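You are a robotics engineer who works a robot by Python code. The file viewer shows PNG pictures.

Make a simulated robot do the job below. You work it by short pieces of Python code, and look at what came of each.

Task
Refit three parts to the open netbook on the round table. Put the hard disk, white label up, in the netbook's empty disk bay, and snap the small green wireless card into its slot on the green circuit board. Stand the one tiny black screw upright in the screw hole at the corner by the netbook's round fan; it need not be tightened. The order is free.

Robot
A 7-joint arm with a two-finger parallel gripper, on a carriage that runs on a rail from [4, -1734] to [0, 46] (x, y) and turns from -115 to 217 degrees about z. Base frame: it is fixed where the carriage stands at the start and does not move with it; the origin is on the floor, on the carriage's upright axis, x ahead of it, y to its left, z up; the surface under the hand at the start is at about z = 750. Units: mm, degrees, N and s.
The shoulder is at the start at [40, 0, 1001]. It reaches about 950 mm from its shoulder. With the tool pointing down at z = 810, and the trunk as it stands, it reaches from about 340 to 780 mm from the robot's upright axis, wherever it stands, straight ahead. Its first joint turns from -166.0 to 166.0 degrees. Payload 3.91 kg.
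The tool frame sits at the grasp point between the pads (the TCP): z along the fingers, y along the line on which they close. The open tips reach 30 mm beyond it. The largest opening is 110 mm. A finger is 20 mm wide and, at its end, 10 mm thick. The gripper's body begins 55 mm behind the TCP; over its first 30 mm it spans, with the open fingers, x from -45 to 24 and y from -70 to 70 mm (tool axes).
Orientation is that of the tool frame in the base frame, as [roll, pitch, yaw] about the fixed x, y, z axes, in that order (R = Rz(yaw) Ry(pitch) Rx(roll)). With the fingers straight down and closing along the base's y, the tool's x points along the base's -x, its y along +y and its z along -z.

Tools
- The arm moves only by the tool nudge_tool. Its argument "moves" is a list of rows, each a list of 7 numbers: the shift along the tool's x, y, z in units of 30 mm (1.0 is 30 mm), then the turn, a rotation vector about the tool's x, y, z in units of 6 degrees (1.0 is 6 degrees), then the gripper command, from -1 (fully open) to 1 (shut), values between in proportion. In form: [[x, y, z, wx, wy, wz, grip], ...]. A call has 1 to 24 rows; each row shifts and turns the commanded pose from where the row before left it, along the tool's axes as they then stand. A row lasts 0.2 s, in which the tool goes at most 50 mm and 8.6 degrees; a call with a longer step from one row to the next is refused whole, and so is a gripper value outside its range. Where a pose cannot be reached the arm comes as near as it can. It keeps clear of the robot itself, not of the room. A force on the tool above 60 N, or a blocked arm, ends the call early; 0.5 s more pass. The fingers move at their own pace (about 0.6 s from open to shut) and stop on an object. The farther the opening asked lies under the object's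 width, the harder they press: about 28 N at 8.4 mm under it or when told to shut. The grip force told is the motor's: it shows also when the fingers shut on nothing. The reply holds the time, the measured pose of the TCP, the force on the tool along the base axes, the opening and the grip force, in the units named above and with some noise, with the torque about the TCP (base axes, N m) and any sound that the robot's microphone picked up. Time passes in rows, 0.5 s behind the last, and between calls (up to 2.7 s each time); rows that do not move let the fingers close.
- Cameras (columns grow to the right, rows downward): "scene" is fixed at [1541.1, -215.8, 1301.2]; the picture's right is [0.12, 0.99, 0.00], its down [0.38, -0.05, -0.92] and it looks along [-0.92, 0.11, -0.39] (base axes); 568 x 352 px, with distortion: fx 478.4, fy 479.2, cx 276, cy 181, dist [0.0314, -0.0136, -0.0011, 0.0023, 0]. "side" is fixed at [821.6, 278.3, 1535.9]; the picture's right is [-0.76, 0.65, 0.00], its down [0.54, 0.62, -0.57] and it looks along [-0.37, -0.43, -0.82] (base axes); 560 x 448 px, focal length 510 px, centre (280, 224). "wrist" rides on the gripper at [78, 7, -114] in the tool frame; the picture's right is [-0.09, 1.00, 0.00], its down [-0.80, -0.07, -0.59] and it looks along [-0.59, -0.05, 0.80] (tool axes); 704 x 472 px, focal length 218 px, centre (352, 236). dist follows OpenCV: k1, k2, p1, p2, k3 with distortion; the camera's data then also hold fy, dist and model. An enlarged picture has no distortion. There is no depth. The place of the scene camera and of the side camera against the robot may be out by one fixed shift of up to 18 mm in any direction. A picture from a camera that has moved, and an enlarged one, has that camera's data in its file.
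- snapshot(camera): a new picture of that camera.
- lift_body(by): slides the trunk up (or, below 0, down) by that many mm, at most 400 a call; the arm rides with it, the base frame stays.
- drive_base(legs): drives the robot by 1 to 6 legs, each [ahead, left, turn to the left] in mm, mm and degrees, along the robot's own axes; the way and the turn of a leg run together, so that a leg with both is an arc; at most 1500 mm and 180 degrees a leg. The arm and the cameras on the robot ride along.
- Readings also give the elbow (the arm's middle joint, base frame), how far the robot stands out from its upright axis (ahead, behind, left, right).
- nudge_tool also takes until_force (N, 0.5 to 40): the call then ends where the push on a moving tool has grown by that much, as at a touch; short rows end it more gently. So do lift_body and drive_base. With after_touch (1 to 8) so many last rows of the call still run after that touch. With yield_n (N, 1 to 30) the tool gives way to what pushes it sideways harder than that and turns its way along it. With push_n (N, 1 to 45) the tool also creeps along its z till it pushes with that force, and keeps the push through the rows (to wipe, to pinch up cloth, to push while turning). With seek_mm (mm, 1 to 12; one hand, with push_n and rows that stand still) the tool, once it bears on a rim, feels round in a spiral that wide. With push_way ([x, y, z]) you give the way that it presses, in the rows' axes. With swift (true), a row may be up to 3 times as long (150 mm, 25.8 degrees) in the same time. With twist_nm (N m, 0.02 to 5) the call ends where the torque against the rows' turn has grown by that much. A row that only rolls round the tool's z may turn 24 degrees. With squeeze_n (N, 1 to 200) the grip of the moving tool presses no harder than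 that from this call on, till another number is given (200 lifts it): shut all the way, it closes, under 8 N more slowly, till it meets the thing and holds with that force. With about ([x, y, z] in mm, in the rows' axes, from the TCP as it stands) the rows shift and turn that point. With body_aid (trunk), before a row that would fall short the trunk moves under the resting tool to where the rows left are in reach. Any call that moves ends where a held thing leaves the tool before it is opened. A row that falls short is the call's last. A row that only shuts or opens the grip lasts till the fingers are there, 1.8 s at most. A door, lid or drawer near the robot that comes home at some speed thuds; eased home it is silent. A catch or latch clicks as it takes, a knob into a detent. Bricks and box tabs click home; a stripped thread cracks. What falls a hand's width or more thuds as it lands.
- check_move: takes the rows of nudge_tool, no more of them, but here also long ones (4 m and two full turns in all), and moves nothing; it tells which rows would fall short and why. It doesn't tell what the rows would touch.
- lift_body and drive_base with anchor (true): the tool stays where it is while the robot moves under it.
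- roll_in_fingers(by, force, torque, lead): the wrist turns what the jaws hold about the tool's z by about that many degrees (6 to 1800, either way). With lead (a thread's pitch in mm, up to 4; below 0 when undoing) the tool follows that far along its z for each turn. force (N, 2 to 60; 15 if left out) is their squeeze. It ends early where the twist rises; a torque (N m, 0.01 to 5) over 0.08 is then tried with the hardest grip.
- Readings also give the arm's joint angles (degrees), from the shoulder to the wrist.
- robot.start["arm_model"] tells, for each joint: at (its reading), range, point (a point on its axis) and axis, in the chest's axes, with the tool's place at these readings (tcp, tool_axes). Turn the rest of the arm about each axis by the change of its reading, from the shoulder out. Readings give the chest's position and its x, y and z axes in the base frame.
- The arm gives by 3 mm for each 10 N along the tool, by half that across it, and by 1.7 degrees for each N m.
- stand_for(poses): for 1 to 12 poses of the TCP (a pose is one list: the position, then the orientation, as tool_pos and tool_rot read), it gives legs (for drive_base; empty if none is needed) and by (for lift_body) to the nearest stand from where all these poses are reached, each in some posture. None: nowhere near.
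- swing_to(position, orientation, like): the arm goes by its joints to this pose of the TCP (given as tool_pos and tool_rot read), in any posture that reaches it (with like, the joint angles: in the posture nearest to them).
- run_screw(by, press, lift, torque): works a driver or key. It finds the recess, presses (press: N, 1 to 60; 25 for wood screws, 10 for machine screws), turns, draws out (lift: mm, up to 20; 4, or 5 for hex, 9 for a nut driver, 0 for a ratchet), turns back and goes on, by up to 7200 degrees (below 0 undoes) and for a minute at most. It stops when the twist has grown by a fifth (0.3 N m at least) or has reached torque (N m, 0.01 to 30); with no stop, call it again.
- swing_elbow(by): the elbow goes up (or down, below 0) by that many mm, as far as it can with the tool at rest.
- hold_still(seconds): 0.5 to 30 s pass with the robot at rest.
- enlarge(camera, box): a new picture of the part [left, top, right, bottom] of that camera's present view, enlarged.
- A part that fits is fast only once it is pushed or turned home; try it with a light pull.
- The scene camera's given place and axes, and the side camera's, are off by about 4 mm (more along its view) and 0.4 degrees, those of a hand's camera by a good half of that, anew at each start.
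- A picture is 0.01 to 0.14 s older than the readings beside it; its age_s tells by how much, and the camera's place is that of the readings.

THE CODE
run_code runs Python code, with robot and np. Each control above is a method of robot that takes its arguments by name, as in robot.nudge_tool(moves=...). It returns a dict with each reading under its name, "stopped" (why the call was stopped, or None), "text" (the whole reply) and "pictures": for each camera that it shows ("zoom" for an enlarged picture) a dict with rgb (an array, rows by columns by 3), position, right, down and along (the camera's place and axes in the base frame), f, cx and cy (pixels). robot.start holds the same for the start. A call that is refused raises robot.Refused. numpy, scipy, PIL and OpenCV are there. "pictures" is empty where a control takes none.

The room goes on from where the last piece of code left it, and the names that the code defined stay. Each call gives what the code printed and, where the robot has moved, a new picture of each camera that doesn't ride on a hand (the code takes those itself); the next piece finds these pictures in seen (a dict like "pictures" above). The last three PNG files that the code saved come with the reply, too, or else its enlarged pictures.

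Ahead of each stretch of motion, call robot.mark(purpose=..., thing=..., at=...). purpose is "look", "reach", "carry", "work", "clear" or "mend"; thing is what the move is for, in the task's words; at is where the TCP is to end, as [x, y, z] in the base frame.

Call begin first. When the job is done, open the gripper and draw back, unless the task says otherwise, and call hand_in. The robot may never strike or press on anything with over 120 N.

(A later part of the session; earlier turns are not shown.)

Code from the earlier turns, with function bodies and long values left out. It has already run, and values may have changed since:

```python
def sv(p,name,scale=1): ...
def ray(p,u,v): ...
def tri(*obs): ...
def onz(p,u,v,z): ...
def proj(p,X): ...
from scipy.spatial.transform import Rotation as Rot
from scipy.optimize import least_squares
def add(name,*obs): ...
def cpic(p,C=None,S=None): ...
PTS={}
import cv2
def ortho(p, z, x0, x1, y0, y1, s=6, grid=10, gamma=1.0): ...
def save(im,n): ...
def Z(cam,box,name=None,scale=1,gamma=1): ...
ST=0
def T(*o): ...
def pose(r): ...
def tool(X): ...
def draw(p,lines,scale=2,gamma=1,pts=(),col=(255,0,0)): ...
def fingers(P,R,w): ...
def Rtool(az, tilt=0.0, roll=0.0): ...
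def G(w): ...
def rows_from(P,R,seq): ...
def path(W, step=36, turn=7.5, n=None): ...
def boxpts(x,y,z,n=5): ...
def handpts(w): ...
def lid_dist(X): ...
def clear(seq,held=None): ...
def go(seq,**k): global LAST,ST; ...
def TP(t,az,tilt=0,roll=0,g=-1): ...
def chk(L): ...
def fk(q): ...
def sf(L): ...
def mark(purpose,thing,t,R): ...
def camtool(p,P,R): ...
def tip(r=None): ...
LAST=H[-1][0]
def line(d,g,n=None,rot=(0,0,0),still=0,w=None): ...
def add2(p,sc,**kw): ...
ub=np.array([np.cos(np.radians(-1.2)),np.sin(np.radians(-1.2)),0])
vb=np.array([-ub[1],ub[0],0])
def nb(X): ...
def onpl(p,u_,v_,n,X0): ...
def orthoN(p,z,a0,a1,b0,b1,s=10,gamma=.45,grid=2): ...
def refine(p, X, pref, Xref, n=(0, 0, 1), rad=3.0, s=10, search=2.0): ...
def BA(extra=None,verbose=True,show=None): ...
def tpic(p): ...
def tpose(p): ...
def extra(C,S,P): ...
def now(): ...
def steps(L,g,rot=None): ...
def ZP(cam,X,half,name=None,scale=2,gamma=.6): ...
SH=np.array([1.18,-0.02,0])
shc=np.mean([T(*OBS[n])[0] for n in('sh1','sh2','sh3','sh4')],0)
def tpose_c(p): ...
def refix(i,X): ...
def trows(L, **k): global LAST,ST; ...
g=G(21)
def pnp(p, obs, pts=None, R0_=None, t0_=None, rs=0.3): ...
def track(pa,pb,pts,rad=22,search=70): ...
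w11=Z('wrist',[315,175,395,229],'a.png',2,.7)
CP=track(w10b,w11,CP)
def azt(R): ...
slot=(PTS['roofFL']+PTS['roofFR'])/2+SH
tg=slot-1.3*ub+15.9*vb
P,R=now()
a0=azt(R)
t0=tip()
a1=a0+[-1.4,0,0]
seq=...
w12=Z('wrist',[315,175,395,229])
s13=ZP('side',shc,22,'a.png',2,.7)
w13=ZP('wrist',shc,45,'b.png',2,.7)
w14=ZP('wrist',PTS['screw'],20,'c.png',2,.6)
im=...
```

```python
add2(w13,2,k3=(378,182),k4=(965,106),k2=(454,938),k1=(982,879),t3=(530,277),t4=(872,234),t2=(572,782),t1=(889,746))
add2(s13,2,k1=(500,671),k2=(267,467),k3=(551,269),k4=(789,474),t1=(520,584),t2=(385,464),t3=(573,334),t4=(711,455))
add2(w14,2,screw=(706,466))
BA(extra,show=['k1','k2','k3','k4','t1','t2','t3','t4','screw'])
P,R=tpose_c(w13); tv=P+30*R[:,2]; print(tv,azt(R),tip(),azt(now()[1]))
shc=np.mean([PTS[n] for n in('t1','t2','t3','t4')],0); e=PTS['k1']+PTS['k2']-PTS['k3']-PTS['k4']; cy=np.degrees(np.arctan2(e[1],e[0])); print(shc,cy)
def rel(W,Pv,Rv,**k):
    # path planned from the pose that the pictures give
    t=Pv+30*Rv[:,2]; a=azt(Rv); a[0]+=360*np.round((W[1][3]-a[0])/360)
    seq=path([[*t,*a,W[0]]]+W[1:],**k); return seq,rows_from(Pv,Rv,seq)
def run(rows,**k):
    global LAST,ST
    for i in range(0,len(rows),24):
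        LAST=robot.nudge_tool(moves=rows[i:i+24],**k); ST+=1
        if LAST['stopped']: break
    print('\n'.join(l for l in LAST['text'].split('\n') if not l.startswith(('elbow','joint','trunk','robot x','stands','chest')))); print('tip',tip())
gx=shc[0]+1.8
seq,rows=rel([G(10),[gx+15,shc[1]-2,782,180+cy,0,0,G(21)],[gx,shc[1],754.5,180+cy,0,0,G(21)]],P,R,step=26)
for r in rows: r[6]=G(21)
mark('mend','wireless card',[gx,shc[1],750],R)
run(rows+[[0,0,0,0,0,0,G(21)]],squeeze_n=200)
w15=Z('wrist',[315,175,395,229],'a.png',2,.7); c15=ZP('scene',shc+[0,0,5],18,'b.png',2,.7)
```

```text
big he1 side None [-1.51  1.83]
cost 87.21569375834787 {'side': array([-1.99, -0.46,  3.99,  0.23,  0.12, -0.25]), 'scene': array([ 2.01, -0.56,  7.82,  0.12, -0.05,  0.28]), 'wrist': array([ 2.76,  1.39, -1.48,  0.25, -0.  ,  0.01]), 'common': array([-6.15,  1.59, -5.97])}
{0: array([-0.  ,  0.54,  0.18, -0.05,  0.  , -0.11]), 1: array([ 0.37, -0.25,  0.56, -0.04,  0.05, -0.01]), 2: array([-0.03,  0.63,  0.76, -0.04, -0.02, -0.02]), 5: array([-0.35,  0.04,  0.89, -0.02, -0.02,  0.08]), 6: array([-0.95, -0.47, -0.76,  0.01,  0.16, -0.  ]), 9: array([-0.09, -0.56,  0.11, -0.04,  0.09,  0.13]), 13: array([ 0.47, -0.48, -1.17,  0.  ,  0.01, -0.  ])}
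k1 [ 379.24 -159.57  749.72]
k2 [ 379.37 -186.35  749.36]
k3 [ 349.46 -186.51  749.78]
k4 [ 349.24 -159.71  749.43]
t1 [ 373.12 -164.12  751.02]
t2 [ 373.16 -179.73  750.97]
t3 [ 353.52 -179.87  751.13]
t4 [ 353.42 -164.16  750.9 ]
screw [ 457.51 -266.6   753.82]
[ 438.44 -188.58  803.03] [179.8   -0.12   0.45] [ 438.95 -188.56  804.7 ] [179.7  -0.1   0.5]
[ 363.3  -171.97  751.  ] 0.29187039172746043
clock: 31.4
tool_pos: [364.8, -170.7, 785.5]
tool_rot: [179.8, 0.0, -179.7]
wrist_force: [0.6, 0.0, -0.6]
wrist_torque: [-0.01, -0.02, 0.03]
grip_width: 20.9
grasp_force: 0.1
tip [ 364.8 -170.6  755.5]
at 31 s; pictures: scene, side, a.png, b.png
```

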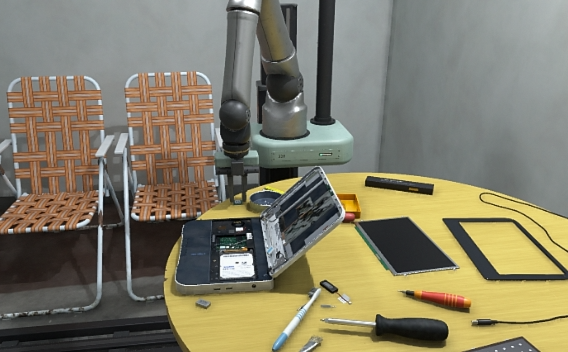

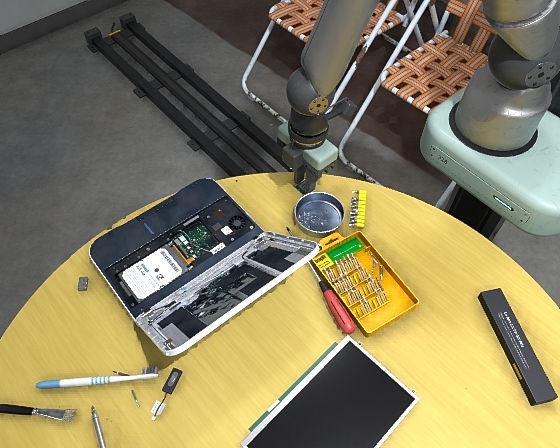

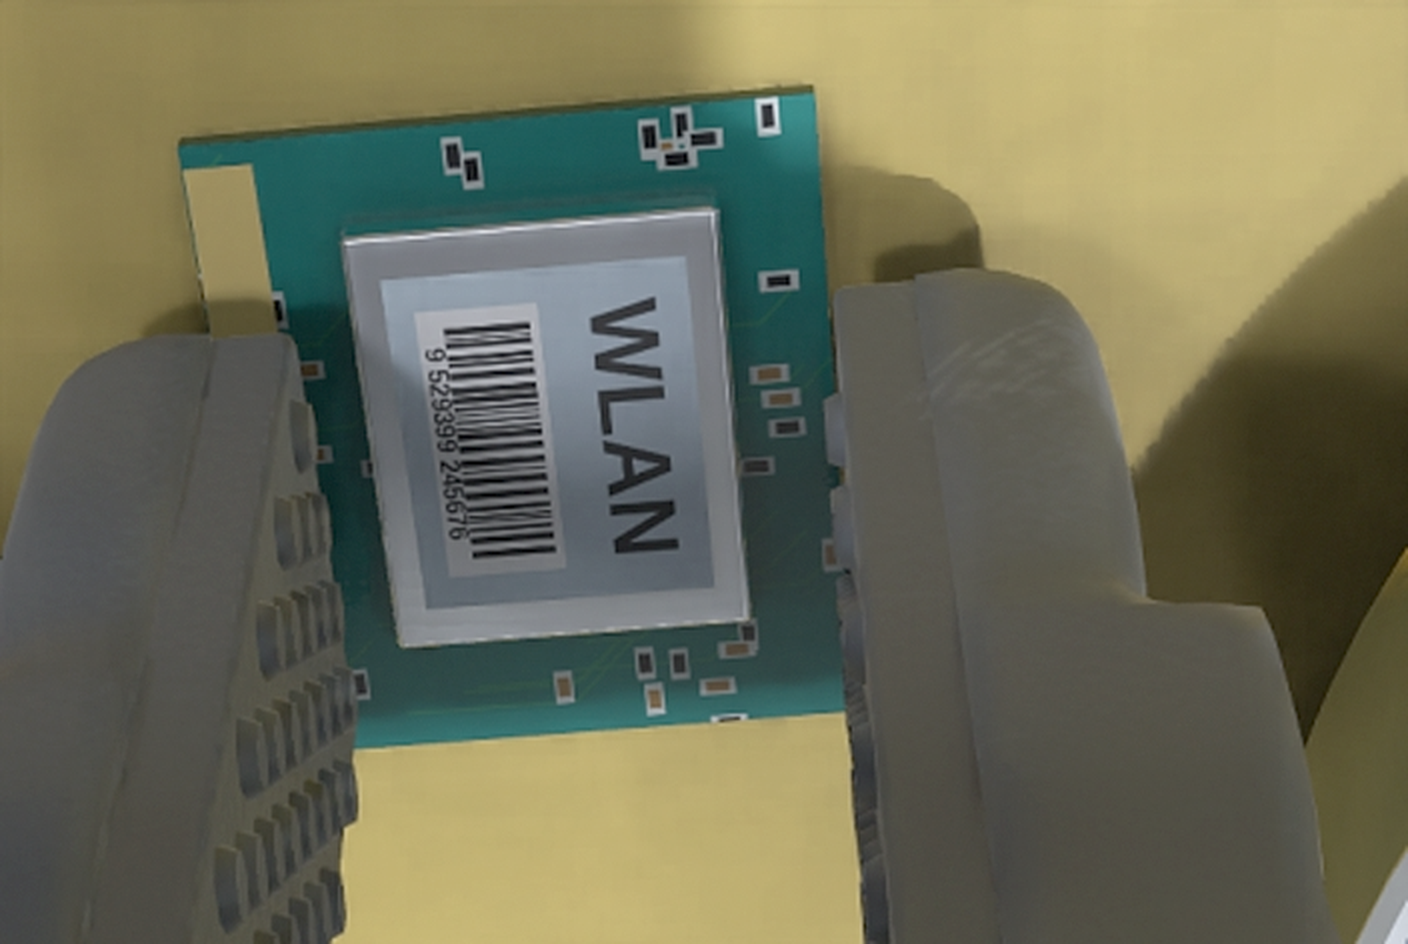

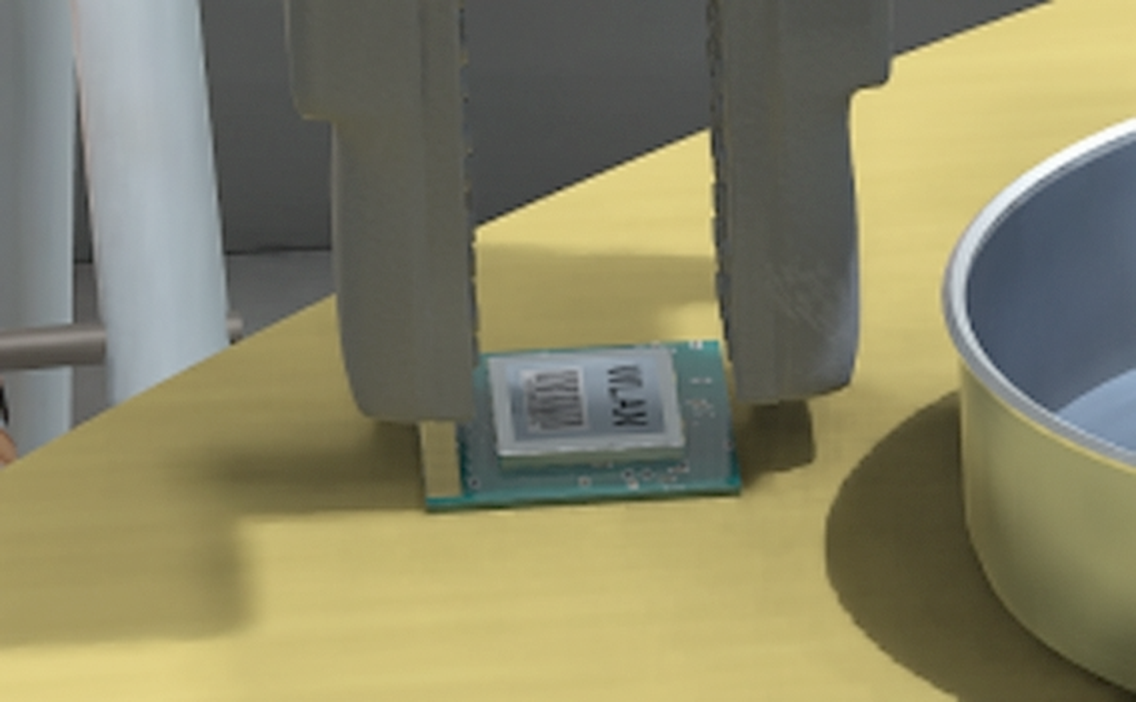

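```python
CP=dict(card3=(179,146),card4=(813,92),sh3=(343,239),sh4=(717,207),sh2=(399,647),sh1=(750,620))
Q,t=pnp(w15,CP); sc=np.mean([Q@PTS[n]+t for n in('sh1','sh2','sh3','sh4')],0); cc=np.mean([Q@PTS[n]+t for n in('card1','card2','card3','card4')],0); print(sc,cc)
dz=cc[2]-30.75
trows([(0,sc[1]*.7,(dz-1)/2,0,0,0,g),(0,sc[1]*.3,(dz-1)/2,0,0,0,g)]+[(0,0,.4,0,0,0,g)]*9,until_force=2.5)
w16=Z('wrist',[315,175,395,229]); CP=track(w15,w16,CP,search=80); Q,t=pnp(w16,CP); print(CP,np.mean([Q@PTS[n]+t for n in('sh1','sh2','sh3','sh4')],0))
gl=G(14.4)
trows([(0,0,.2,0,0,0,g),(0,0,0,0,0,0,gl),(0,0,0,0,0,0,gl),(0,0,0,0,0,0,gl)])
w17=Z('wrist',[315,175,395,229],'a.png',2,.7); c17=ZP('scene',shc+[0,0,5],18,'b.png',2,.7)
CP=track(w16,w17,CP); print(CP)
```

```text
res 1.5 rot [ 0.18 -0.08  0.06]
[ 1.48 -1.35 34.99] [ 0.54 -2.43 36.57]
clock: 32.6
tool_pos: [364.6, -171.4, 780.9]
tool_rot: [179.8, 0.0, -179.7]
wrist_force: [0.1, -0.5, 0.3]
wrist_torque: [0.0, 0.03, 0.03]
grip_width: 20.9
grasp_force: 0.2
stopped in row 3: the force on the tool changed by as much as was asked; the commanded pose now lies on the row's line, as far along as the tool got
tip [ 364.6 -171.3  750.9]
res 2.0 rot [ 0.13 -0.17  0.03]
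{'card3': (206, 207), 'card4': (857, 153), 'sh3': (374, 303), 'sh4': (757, 270), 'sh2': (430, 717), 'sh1': (789, 689)} [ 0.91  0.22 29.62]
clock: 33.5
tool_pos: [364.5, -171.4, 780.9]
tool_rot: [179.8, 0.0, -179.7]
wrist_force: [-1.1, -0.1, -0.1]
mean force: [0.11, -0.04, 0.44]
wrist_torque: [0.01, -0.02, 0.0]
grip_width: 15.9
grasp_force: 4.5
tip [ 364.5 -171.3  750.9]
{'card3': (200, 208), 'card4': (851, 153), 'sh3': (368, 304), 'sh4': (751, 270), 'sh2': (427, 718), 'sh1': (775, 690)}
at 34 s; pictures: scene, side, a.png, b.png
```

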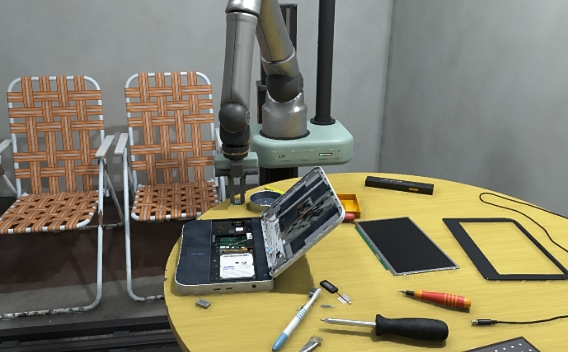

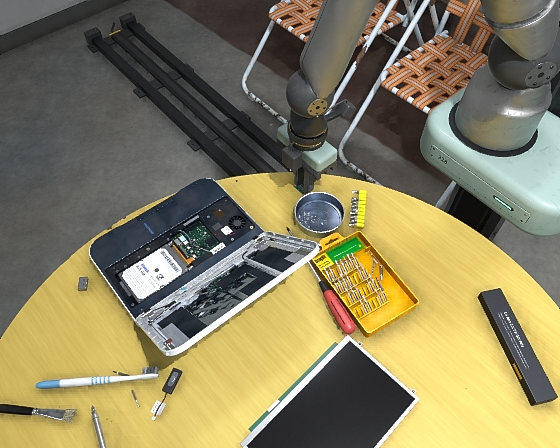

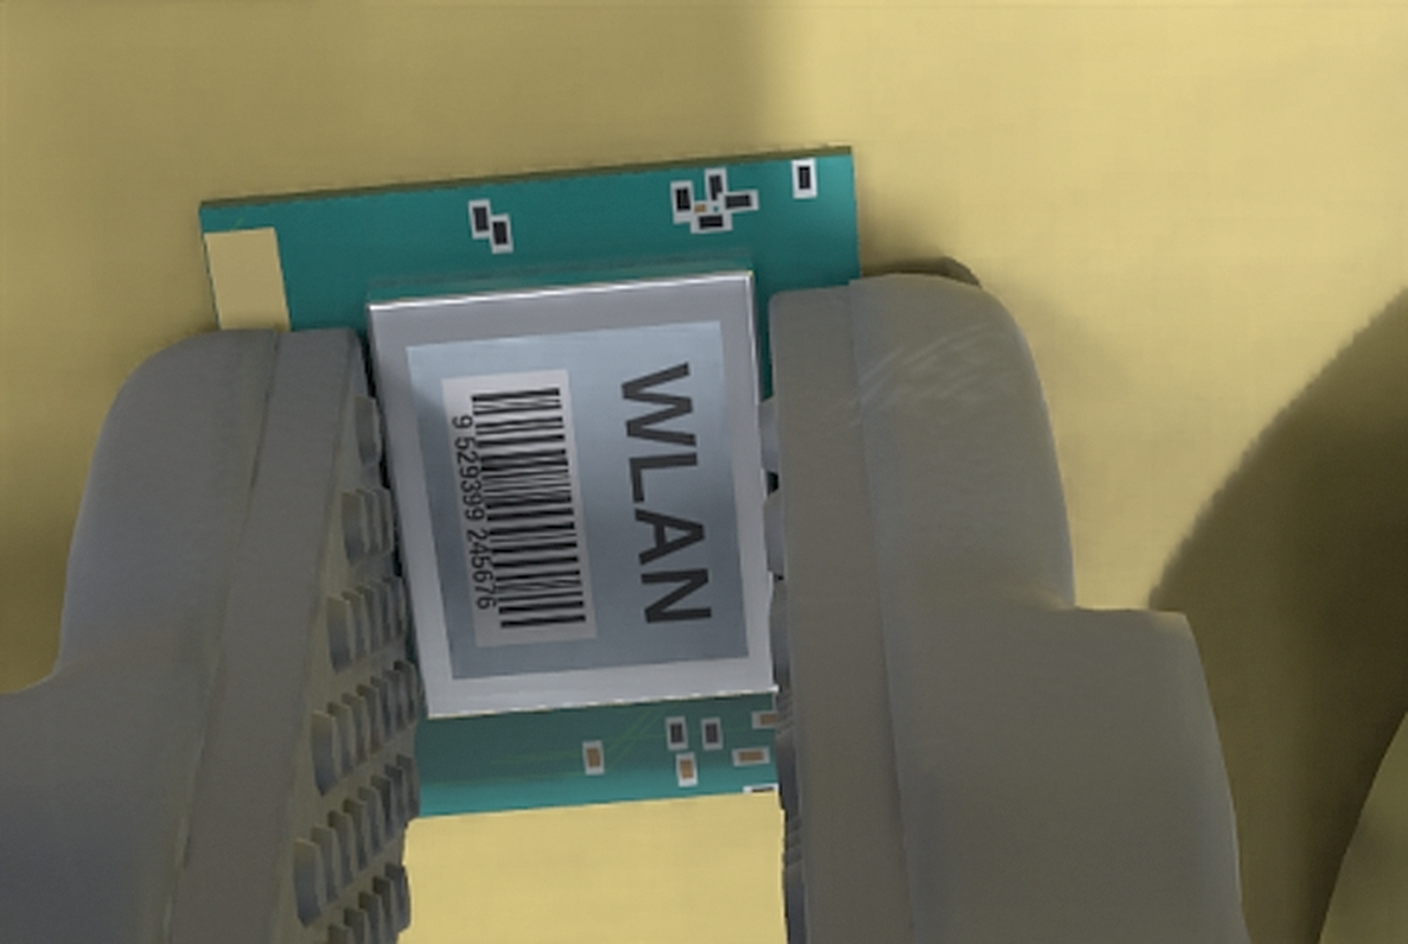

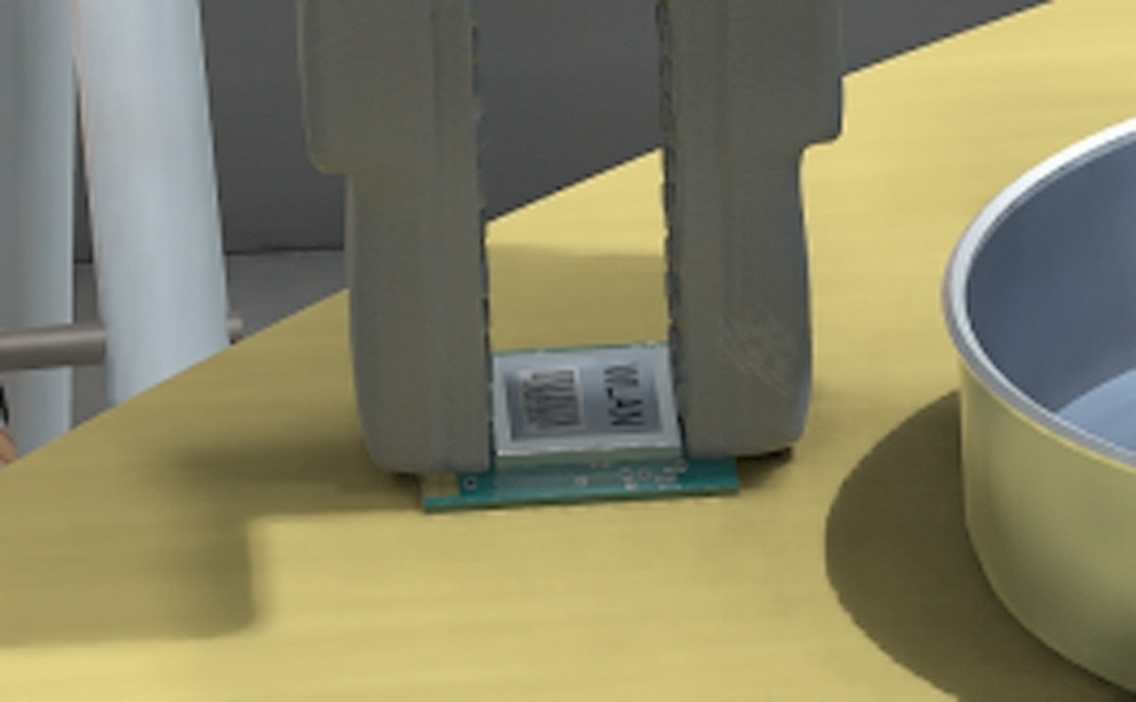

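```python
trows([(0,0,-1,0,0,0,gl),(0,0,-1.5,0,0,0,gl),(0,0,-1.5,0,0,0,gl),(0,0,0,0,0,0,gl)])
w18=Z('wrist',[315,175,395,229],'a.png',2,.7); c18=ZP('scene',shc+[0,0,5],18,'b.png',2,.7)
print(track(w17,w18,CP))
```

```text
clock: 34.4
tool_pos: [366.2, -172.7, 785.1]
tool_rot: [179.8, 0.1, -179.7]
wrist_force: [-0.1, 0.4, -0.1]
wrist_torque: [0.0, -0.01, 0.0]
grip_width: 15.9
grasp_force: 4.6
tip [ 366.25 -172.6   755.1 ]
{'card3': (201, 208), 'card4': (852, 153), 'sh3': (368, 304), 'sh4': (751, 270), 'sh2': (427, 718), 'sh1': (775, 690)}
at 34 s; pictures: scene, side, a.png, b.png
```

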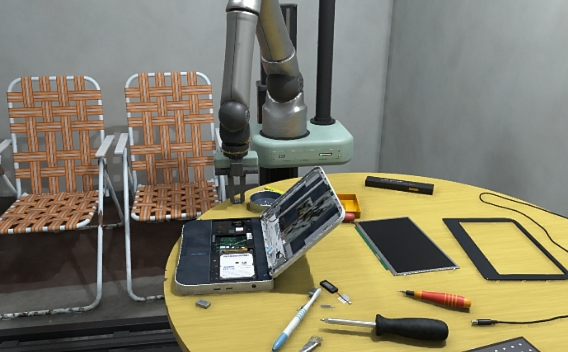

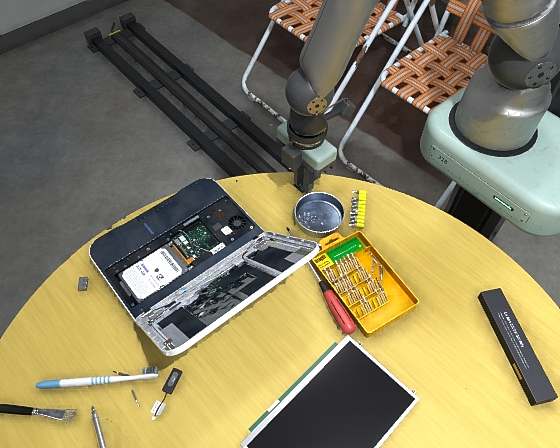

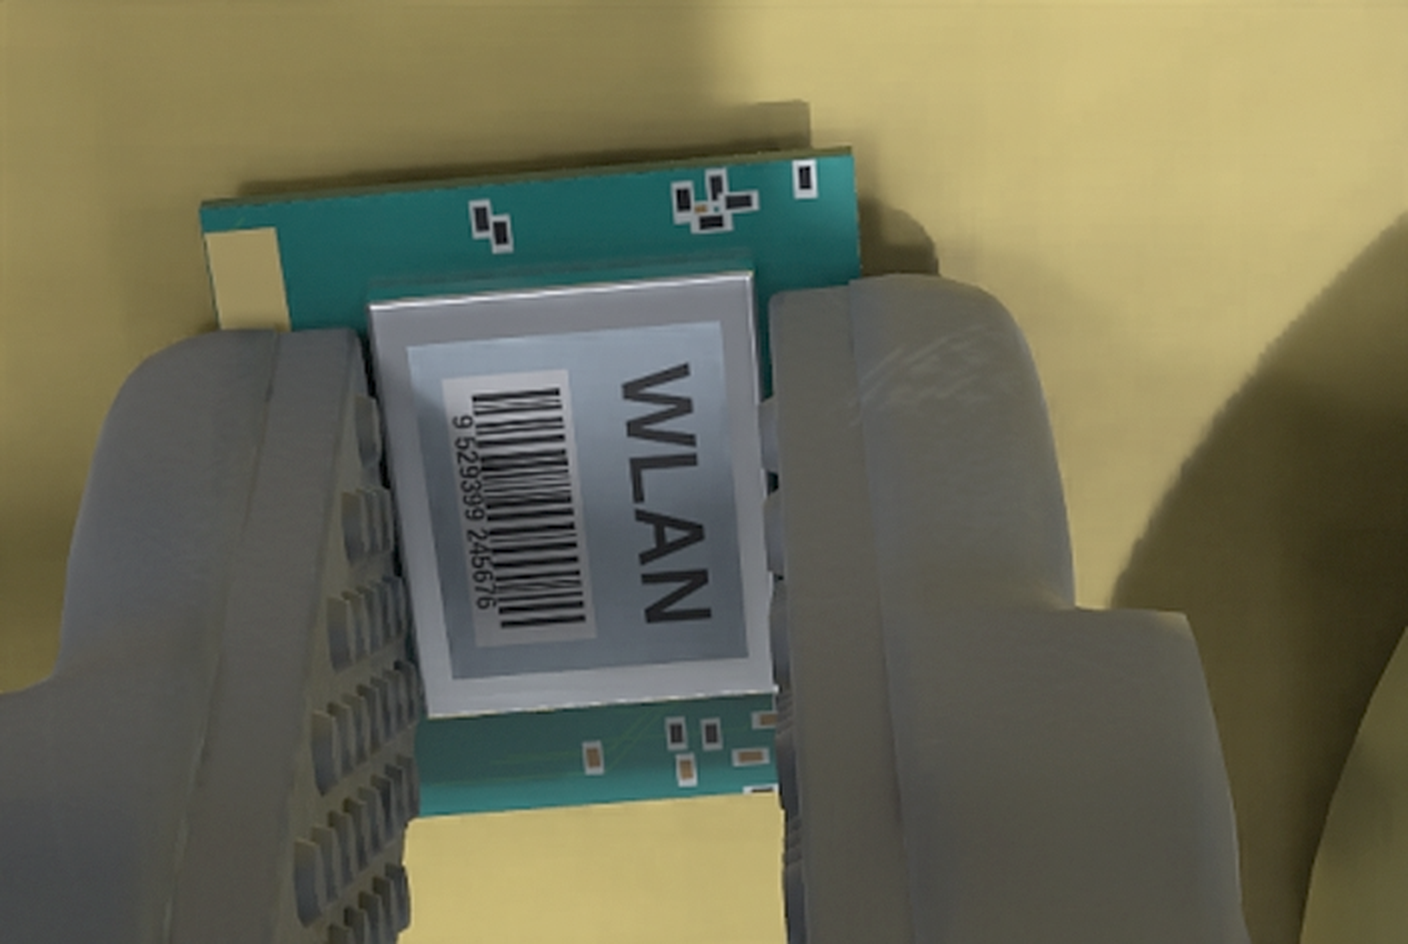

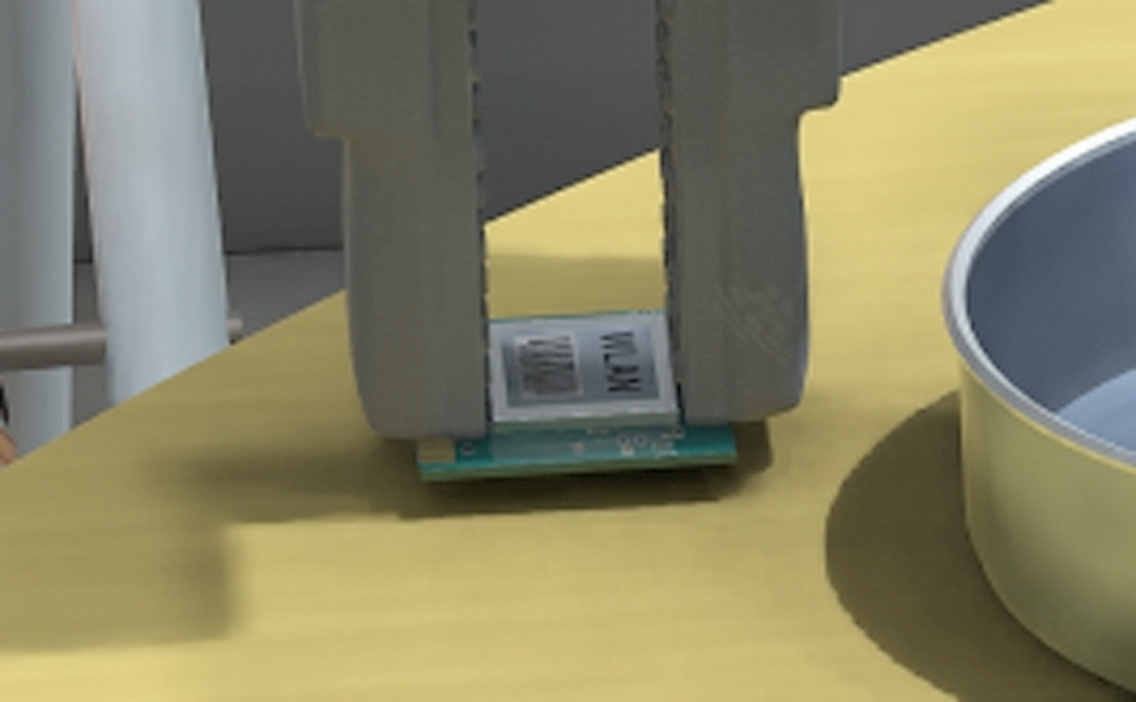

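```python
B0=(PTS['boss1']+PTS['boss2'])/2+SH; slot=(PTS['roofFL']+PTS['roofFR'])/2+SH
tg=slot+15.9*vb; tg[2]=777
P,R=now(); P=P+[-.7,.3,-1]; t0=P+30*R[:,2]
seq,rows=rel([gl,[t0[0]+25,t0[1]-4,775,180.1,0,0,gl],[465,-192,792,179.5,0,0,gl],[tg[0]-25,tg[1],790,178.8,0,0,gl],[*tg,178.8,0,0,gl]],P,R,step=19)
for r in rows: r[6]=gl
mark('carry','wireless card',[tg[0],tg[1],765],R)
run(rows+[[0,0,0,0,0,0,gl]])
w19=Z('wrist',[315,175,395,229]); w19b=Z('wrist',[285,145,425,239],'a.png',2,.55); c19=ZP('scene',tg-[0,0,6],25,'b.png',2,.55); s19=ZP('side',tg-[0,0,6],40,'c.png',2,.55)
print(track(w18,w19,CP))
```

```text
clock: 37.9
tool_pos: [591.9, -211.2, 807.3]
tool_rot: [-179.6, 0.1, 178.8]
wrist_force: [1.3, -0.4, 0.4]
wrist_torque: [-0.01, -0.01, 0.01]
grip_width: 15.9
grasp_force: 4.5
tip [ 591.95 -211.41  777.3 ]
{'card3': (254, 272), 'card4': (781, 159), 'sh3': (368, 303), 'sh4': (751, 270), 'sh2': (427, 717), 'sh1': (775, 689)}
at 38 s; pictures: scene, side, a.png, b.png, c.png
```

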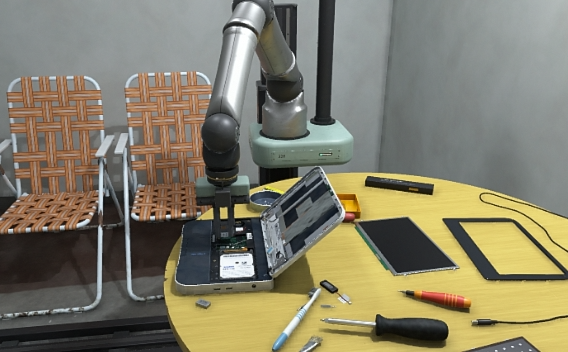

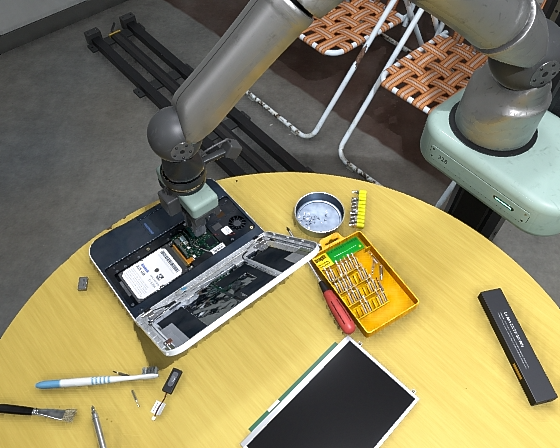

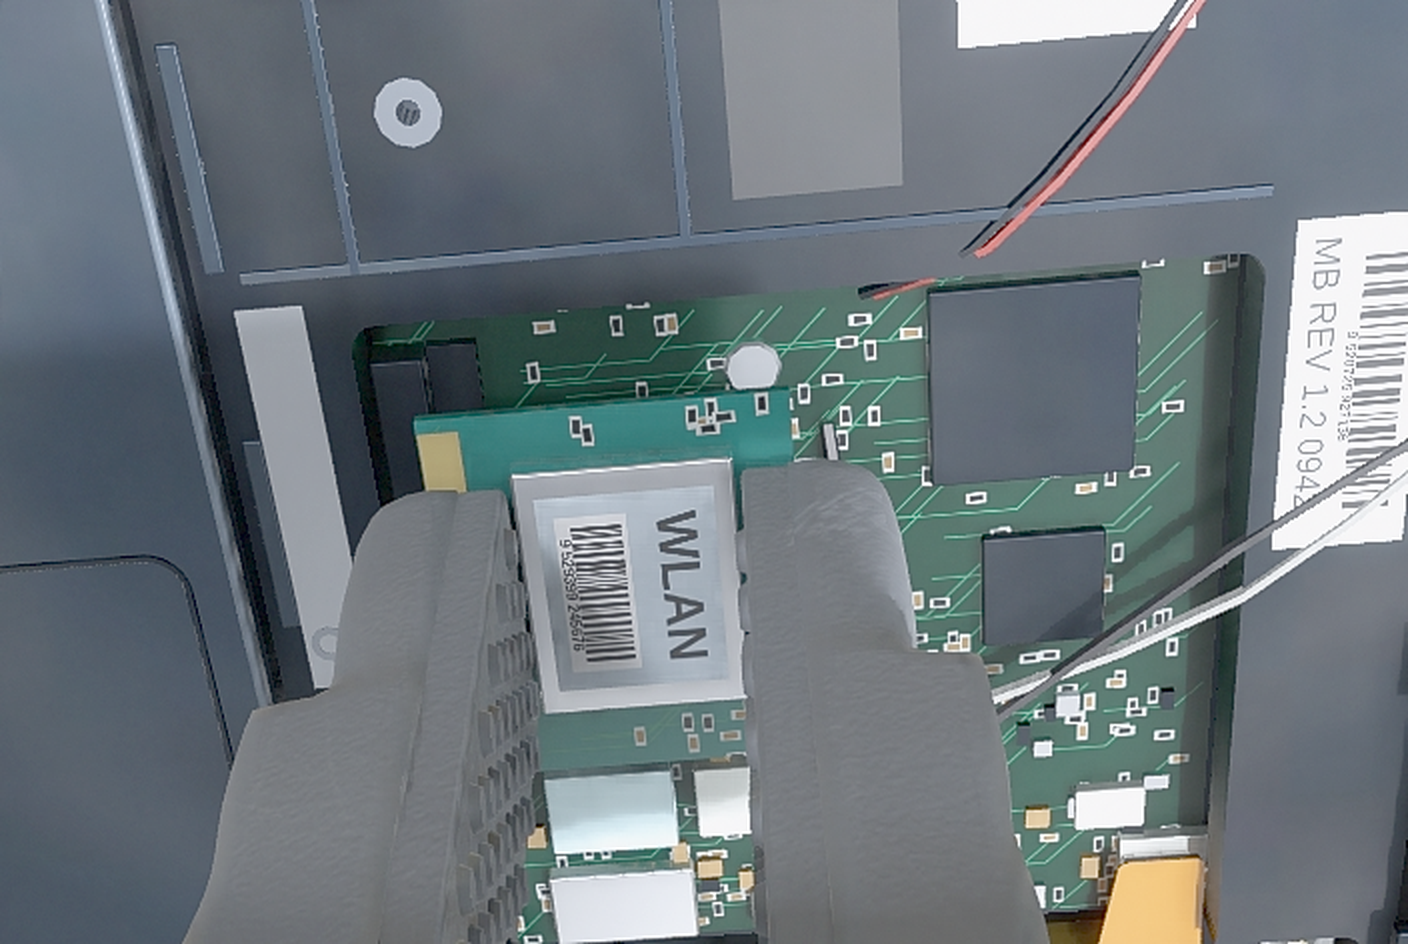

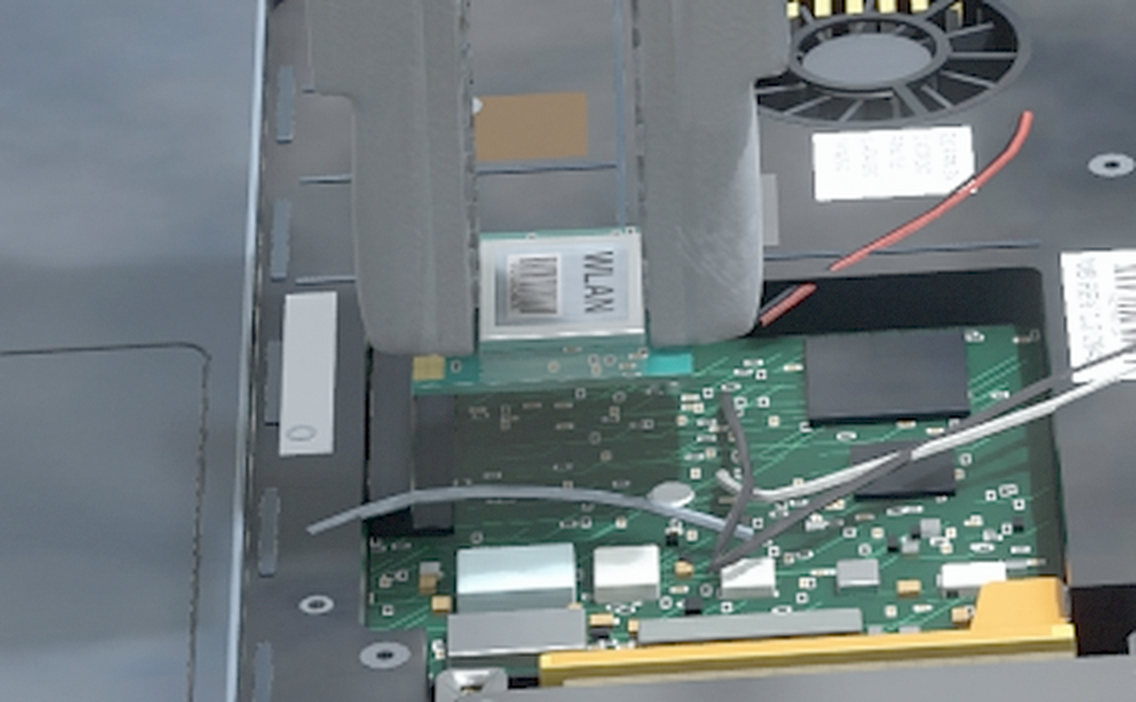

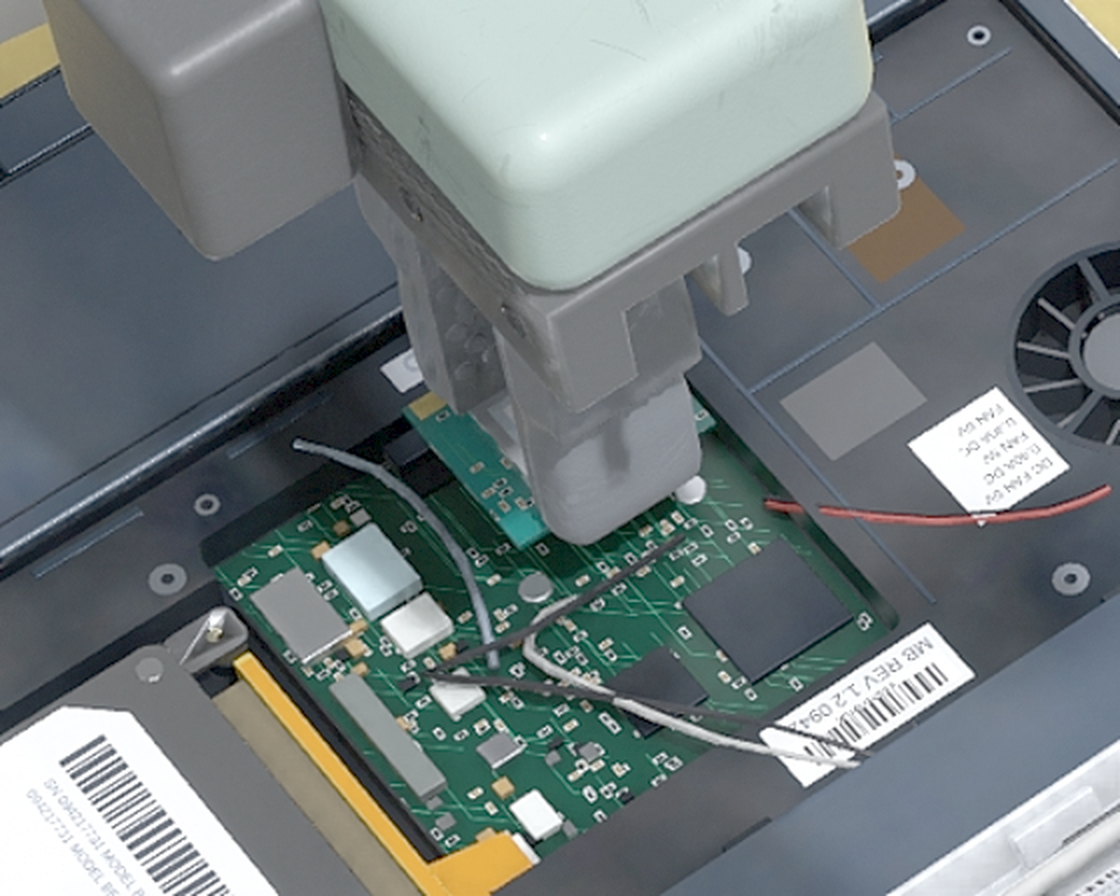

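```python
w20=ZP('wrist',PTS['hole']+SH+[3,-3,0],40,'a.png',2,.5)
w21=ZP('wrist',PTS['roofFL']+SH+[0,3,0],14,'b.png',2,.45)
w22=ZP('wrist',[535,-190,767],125,'c.png',2,.55)
```

```text
at 38 s; pictures: a.png, b.png, c.png
```

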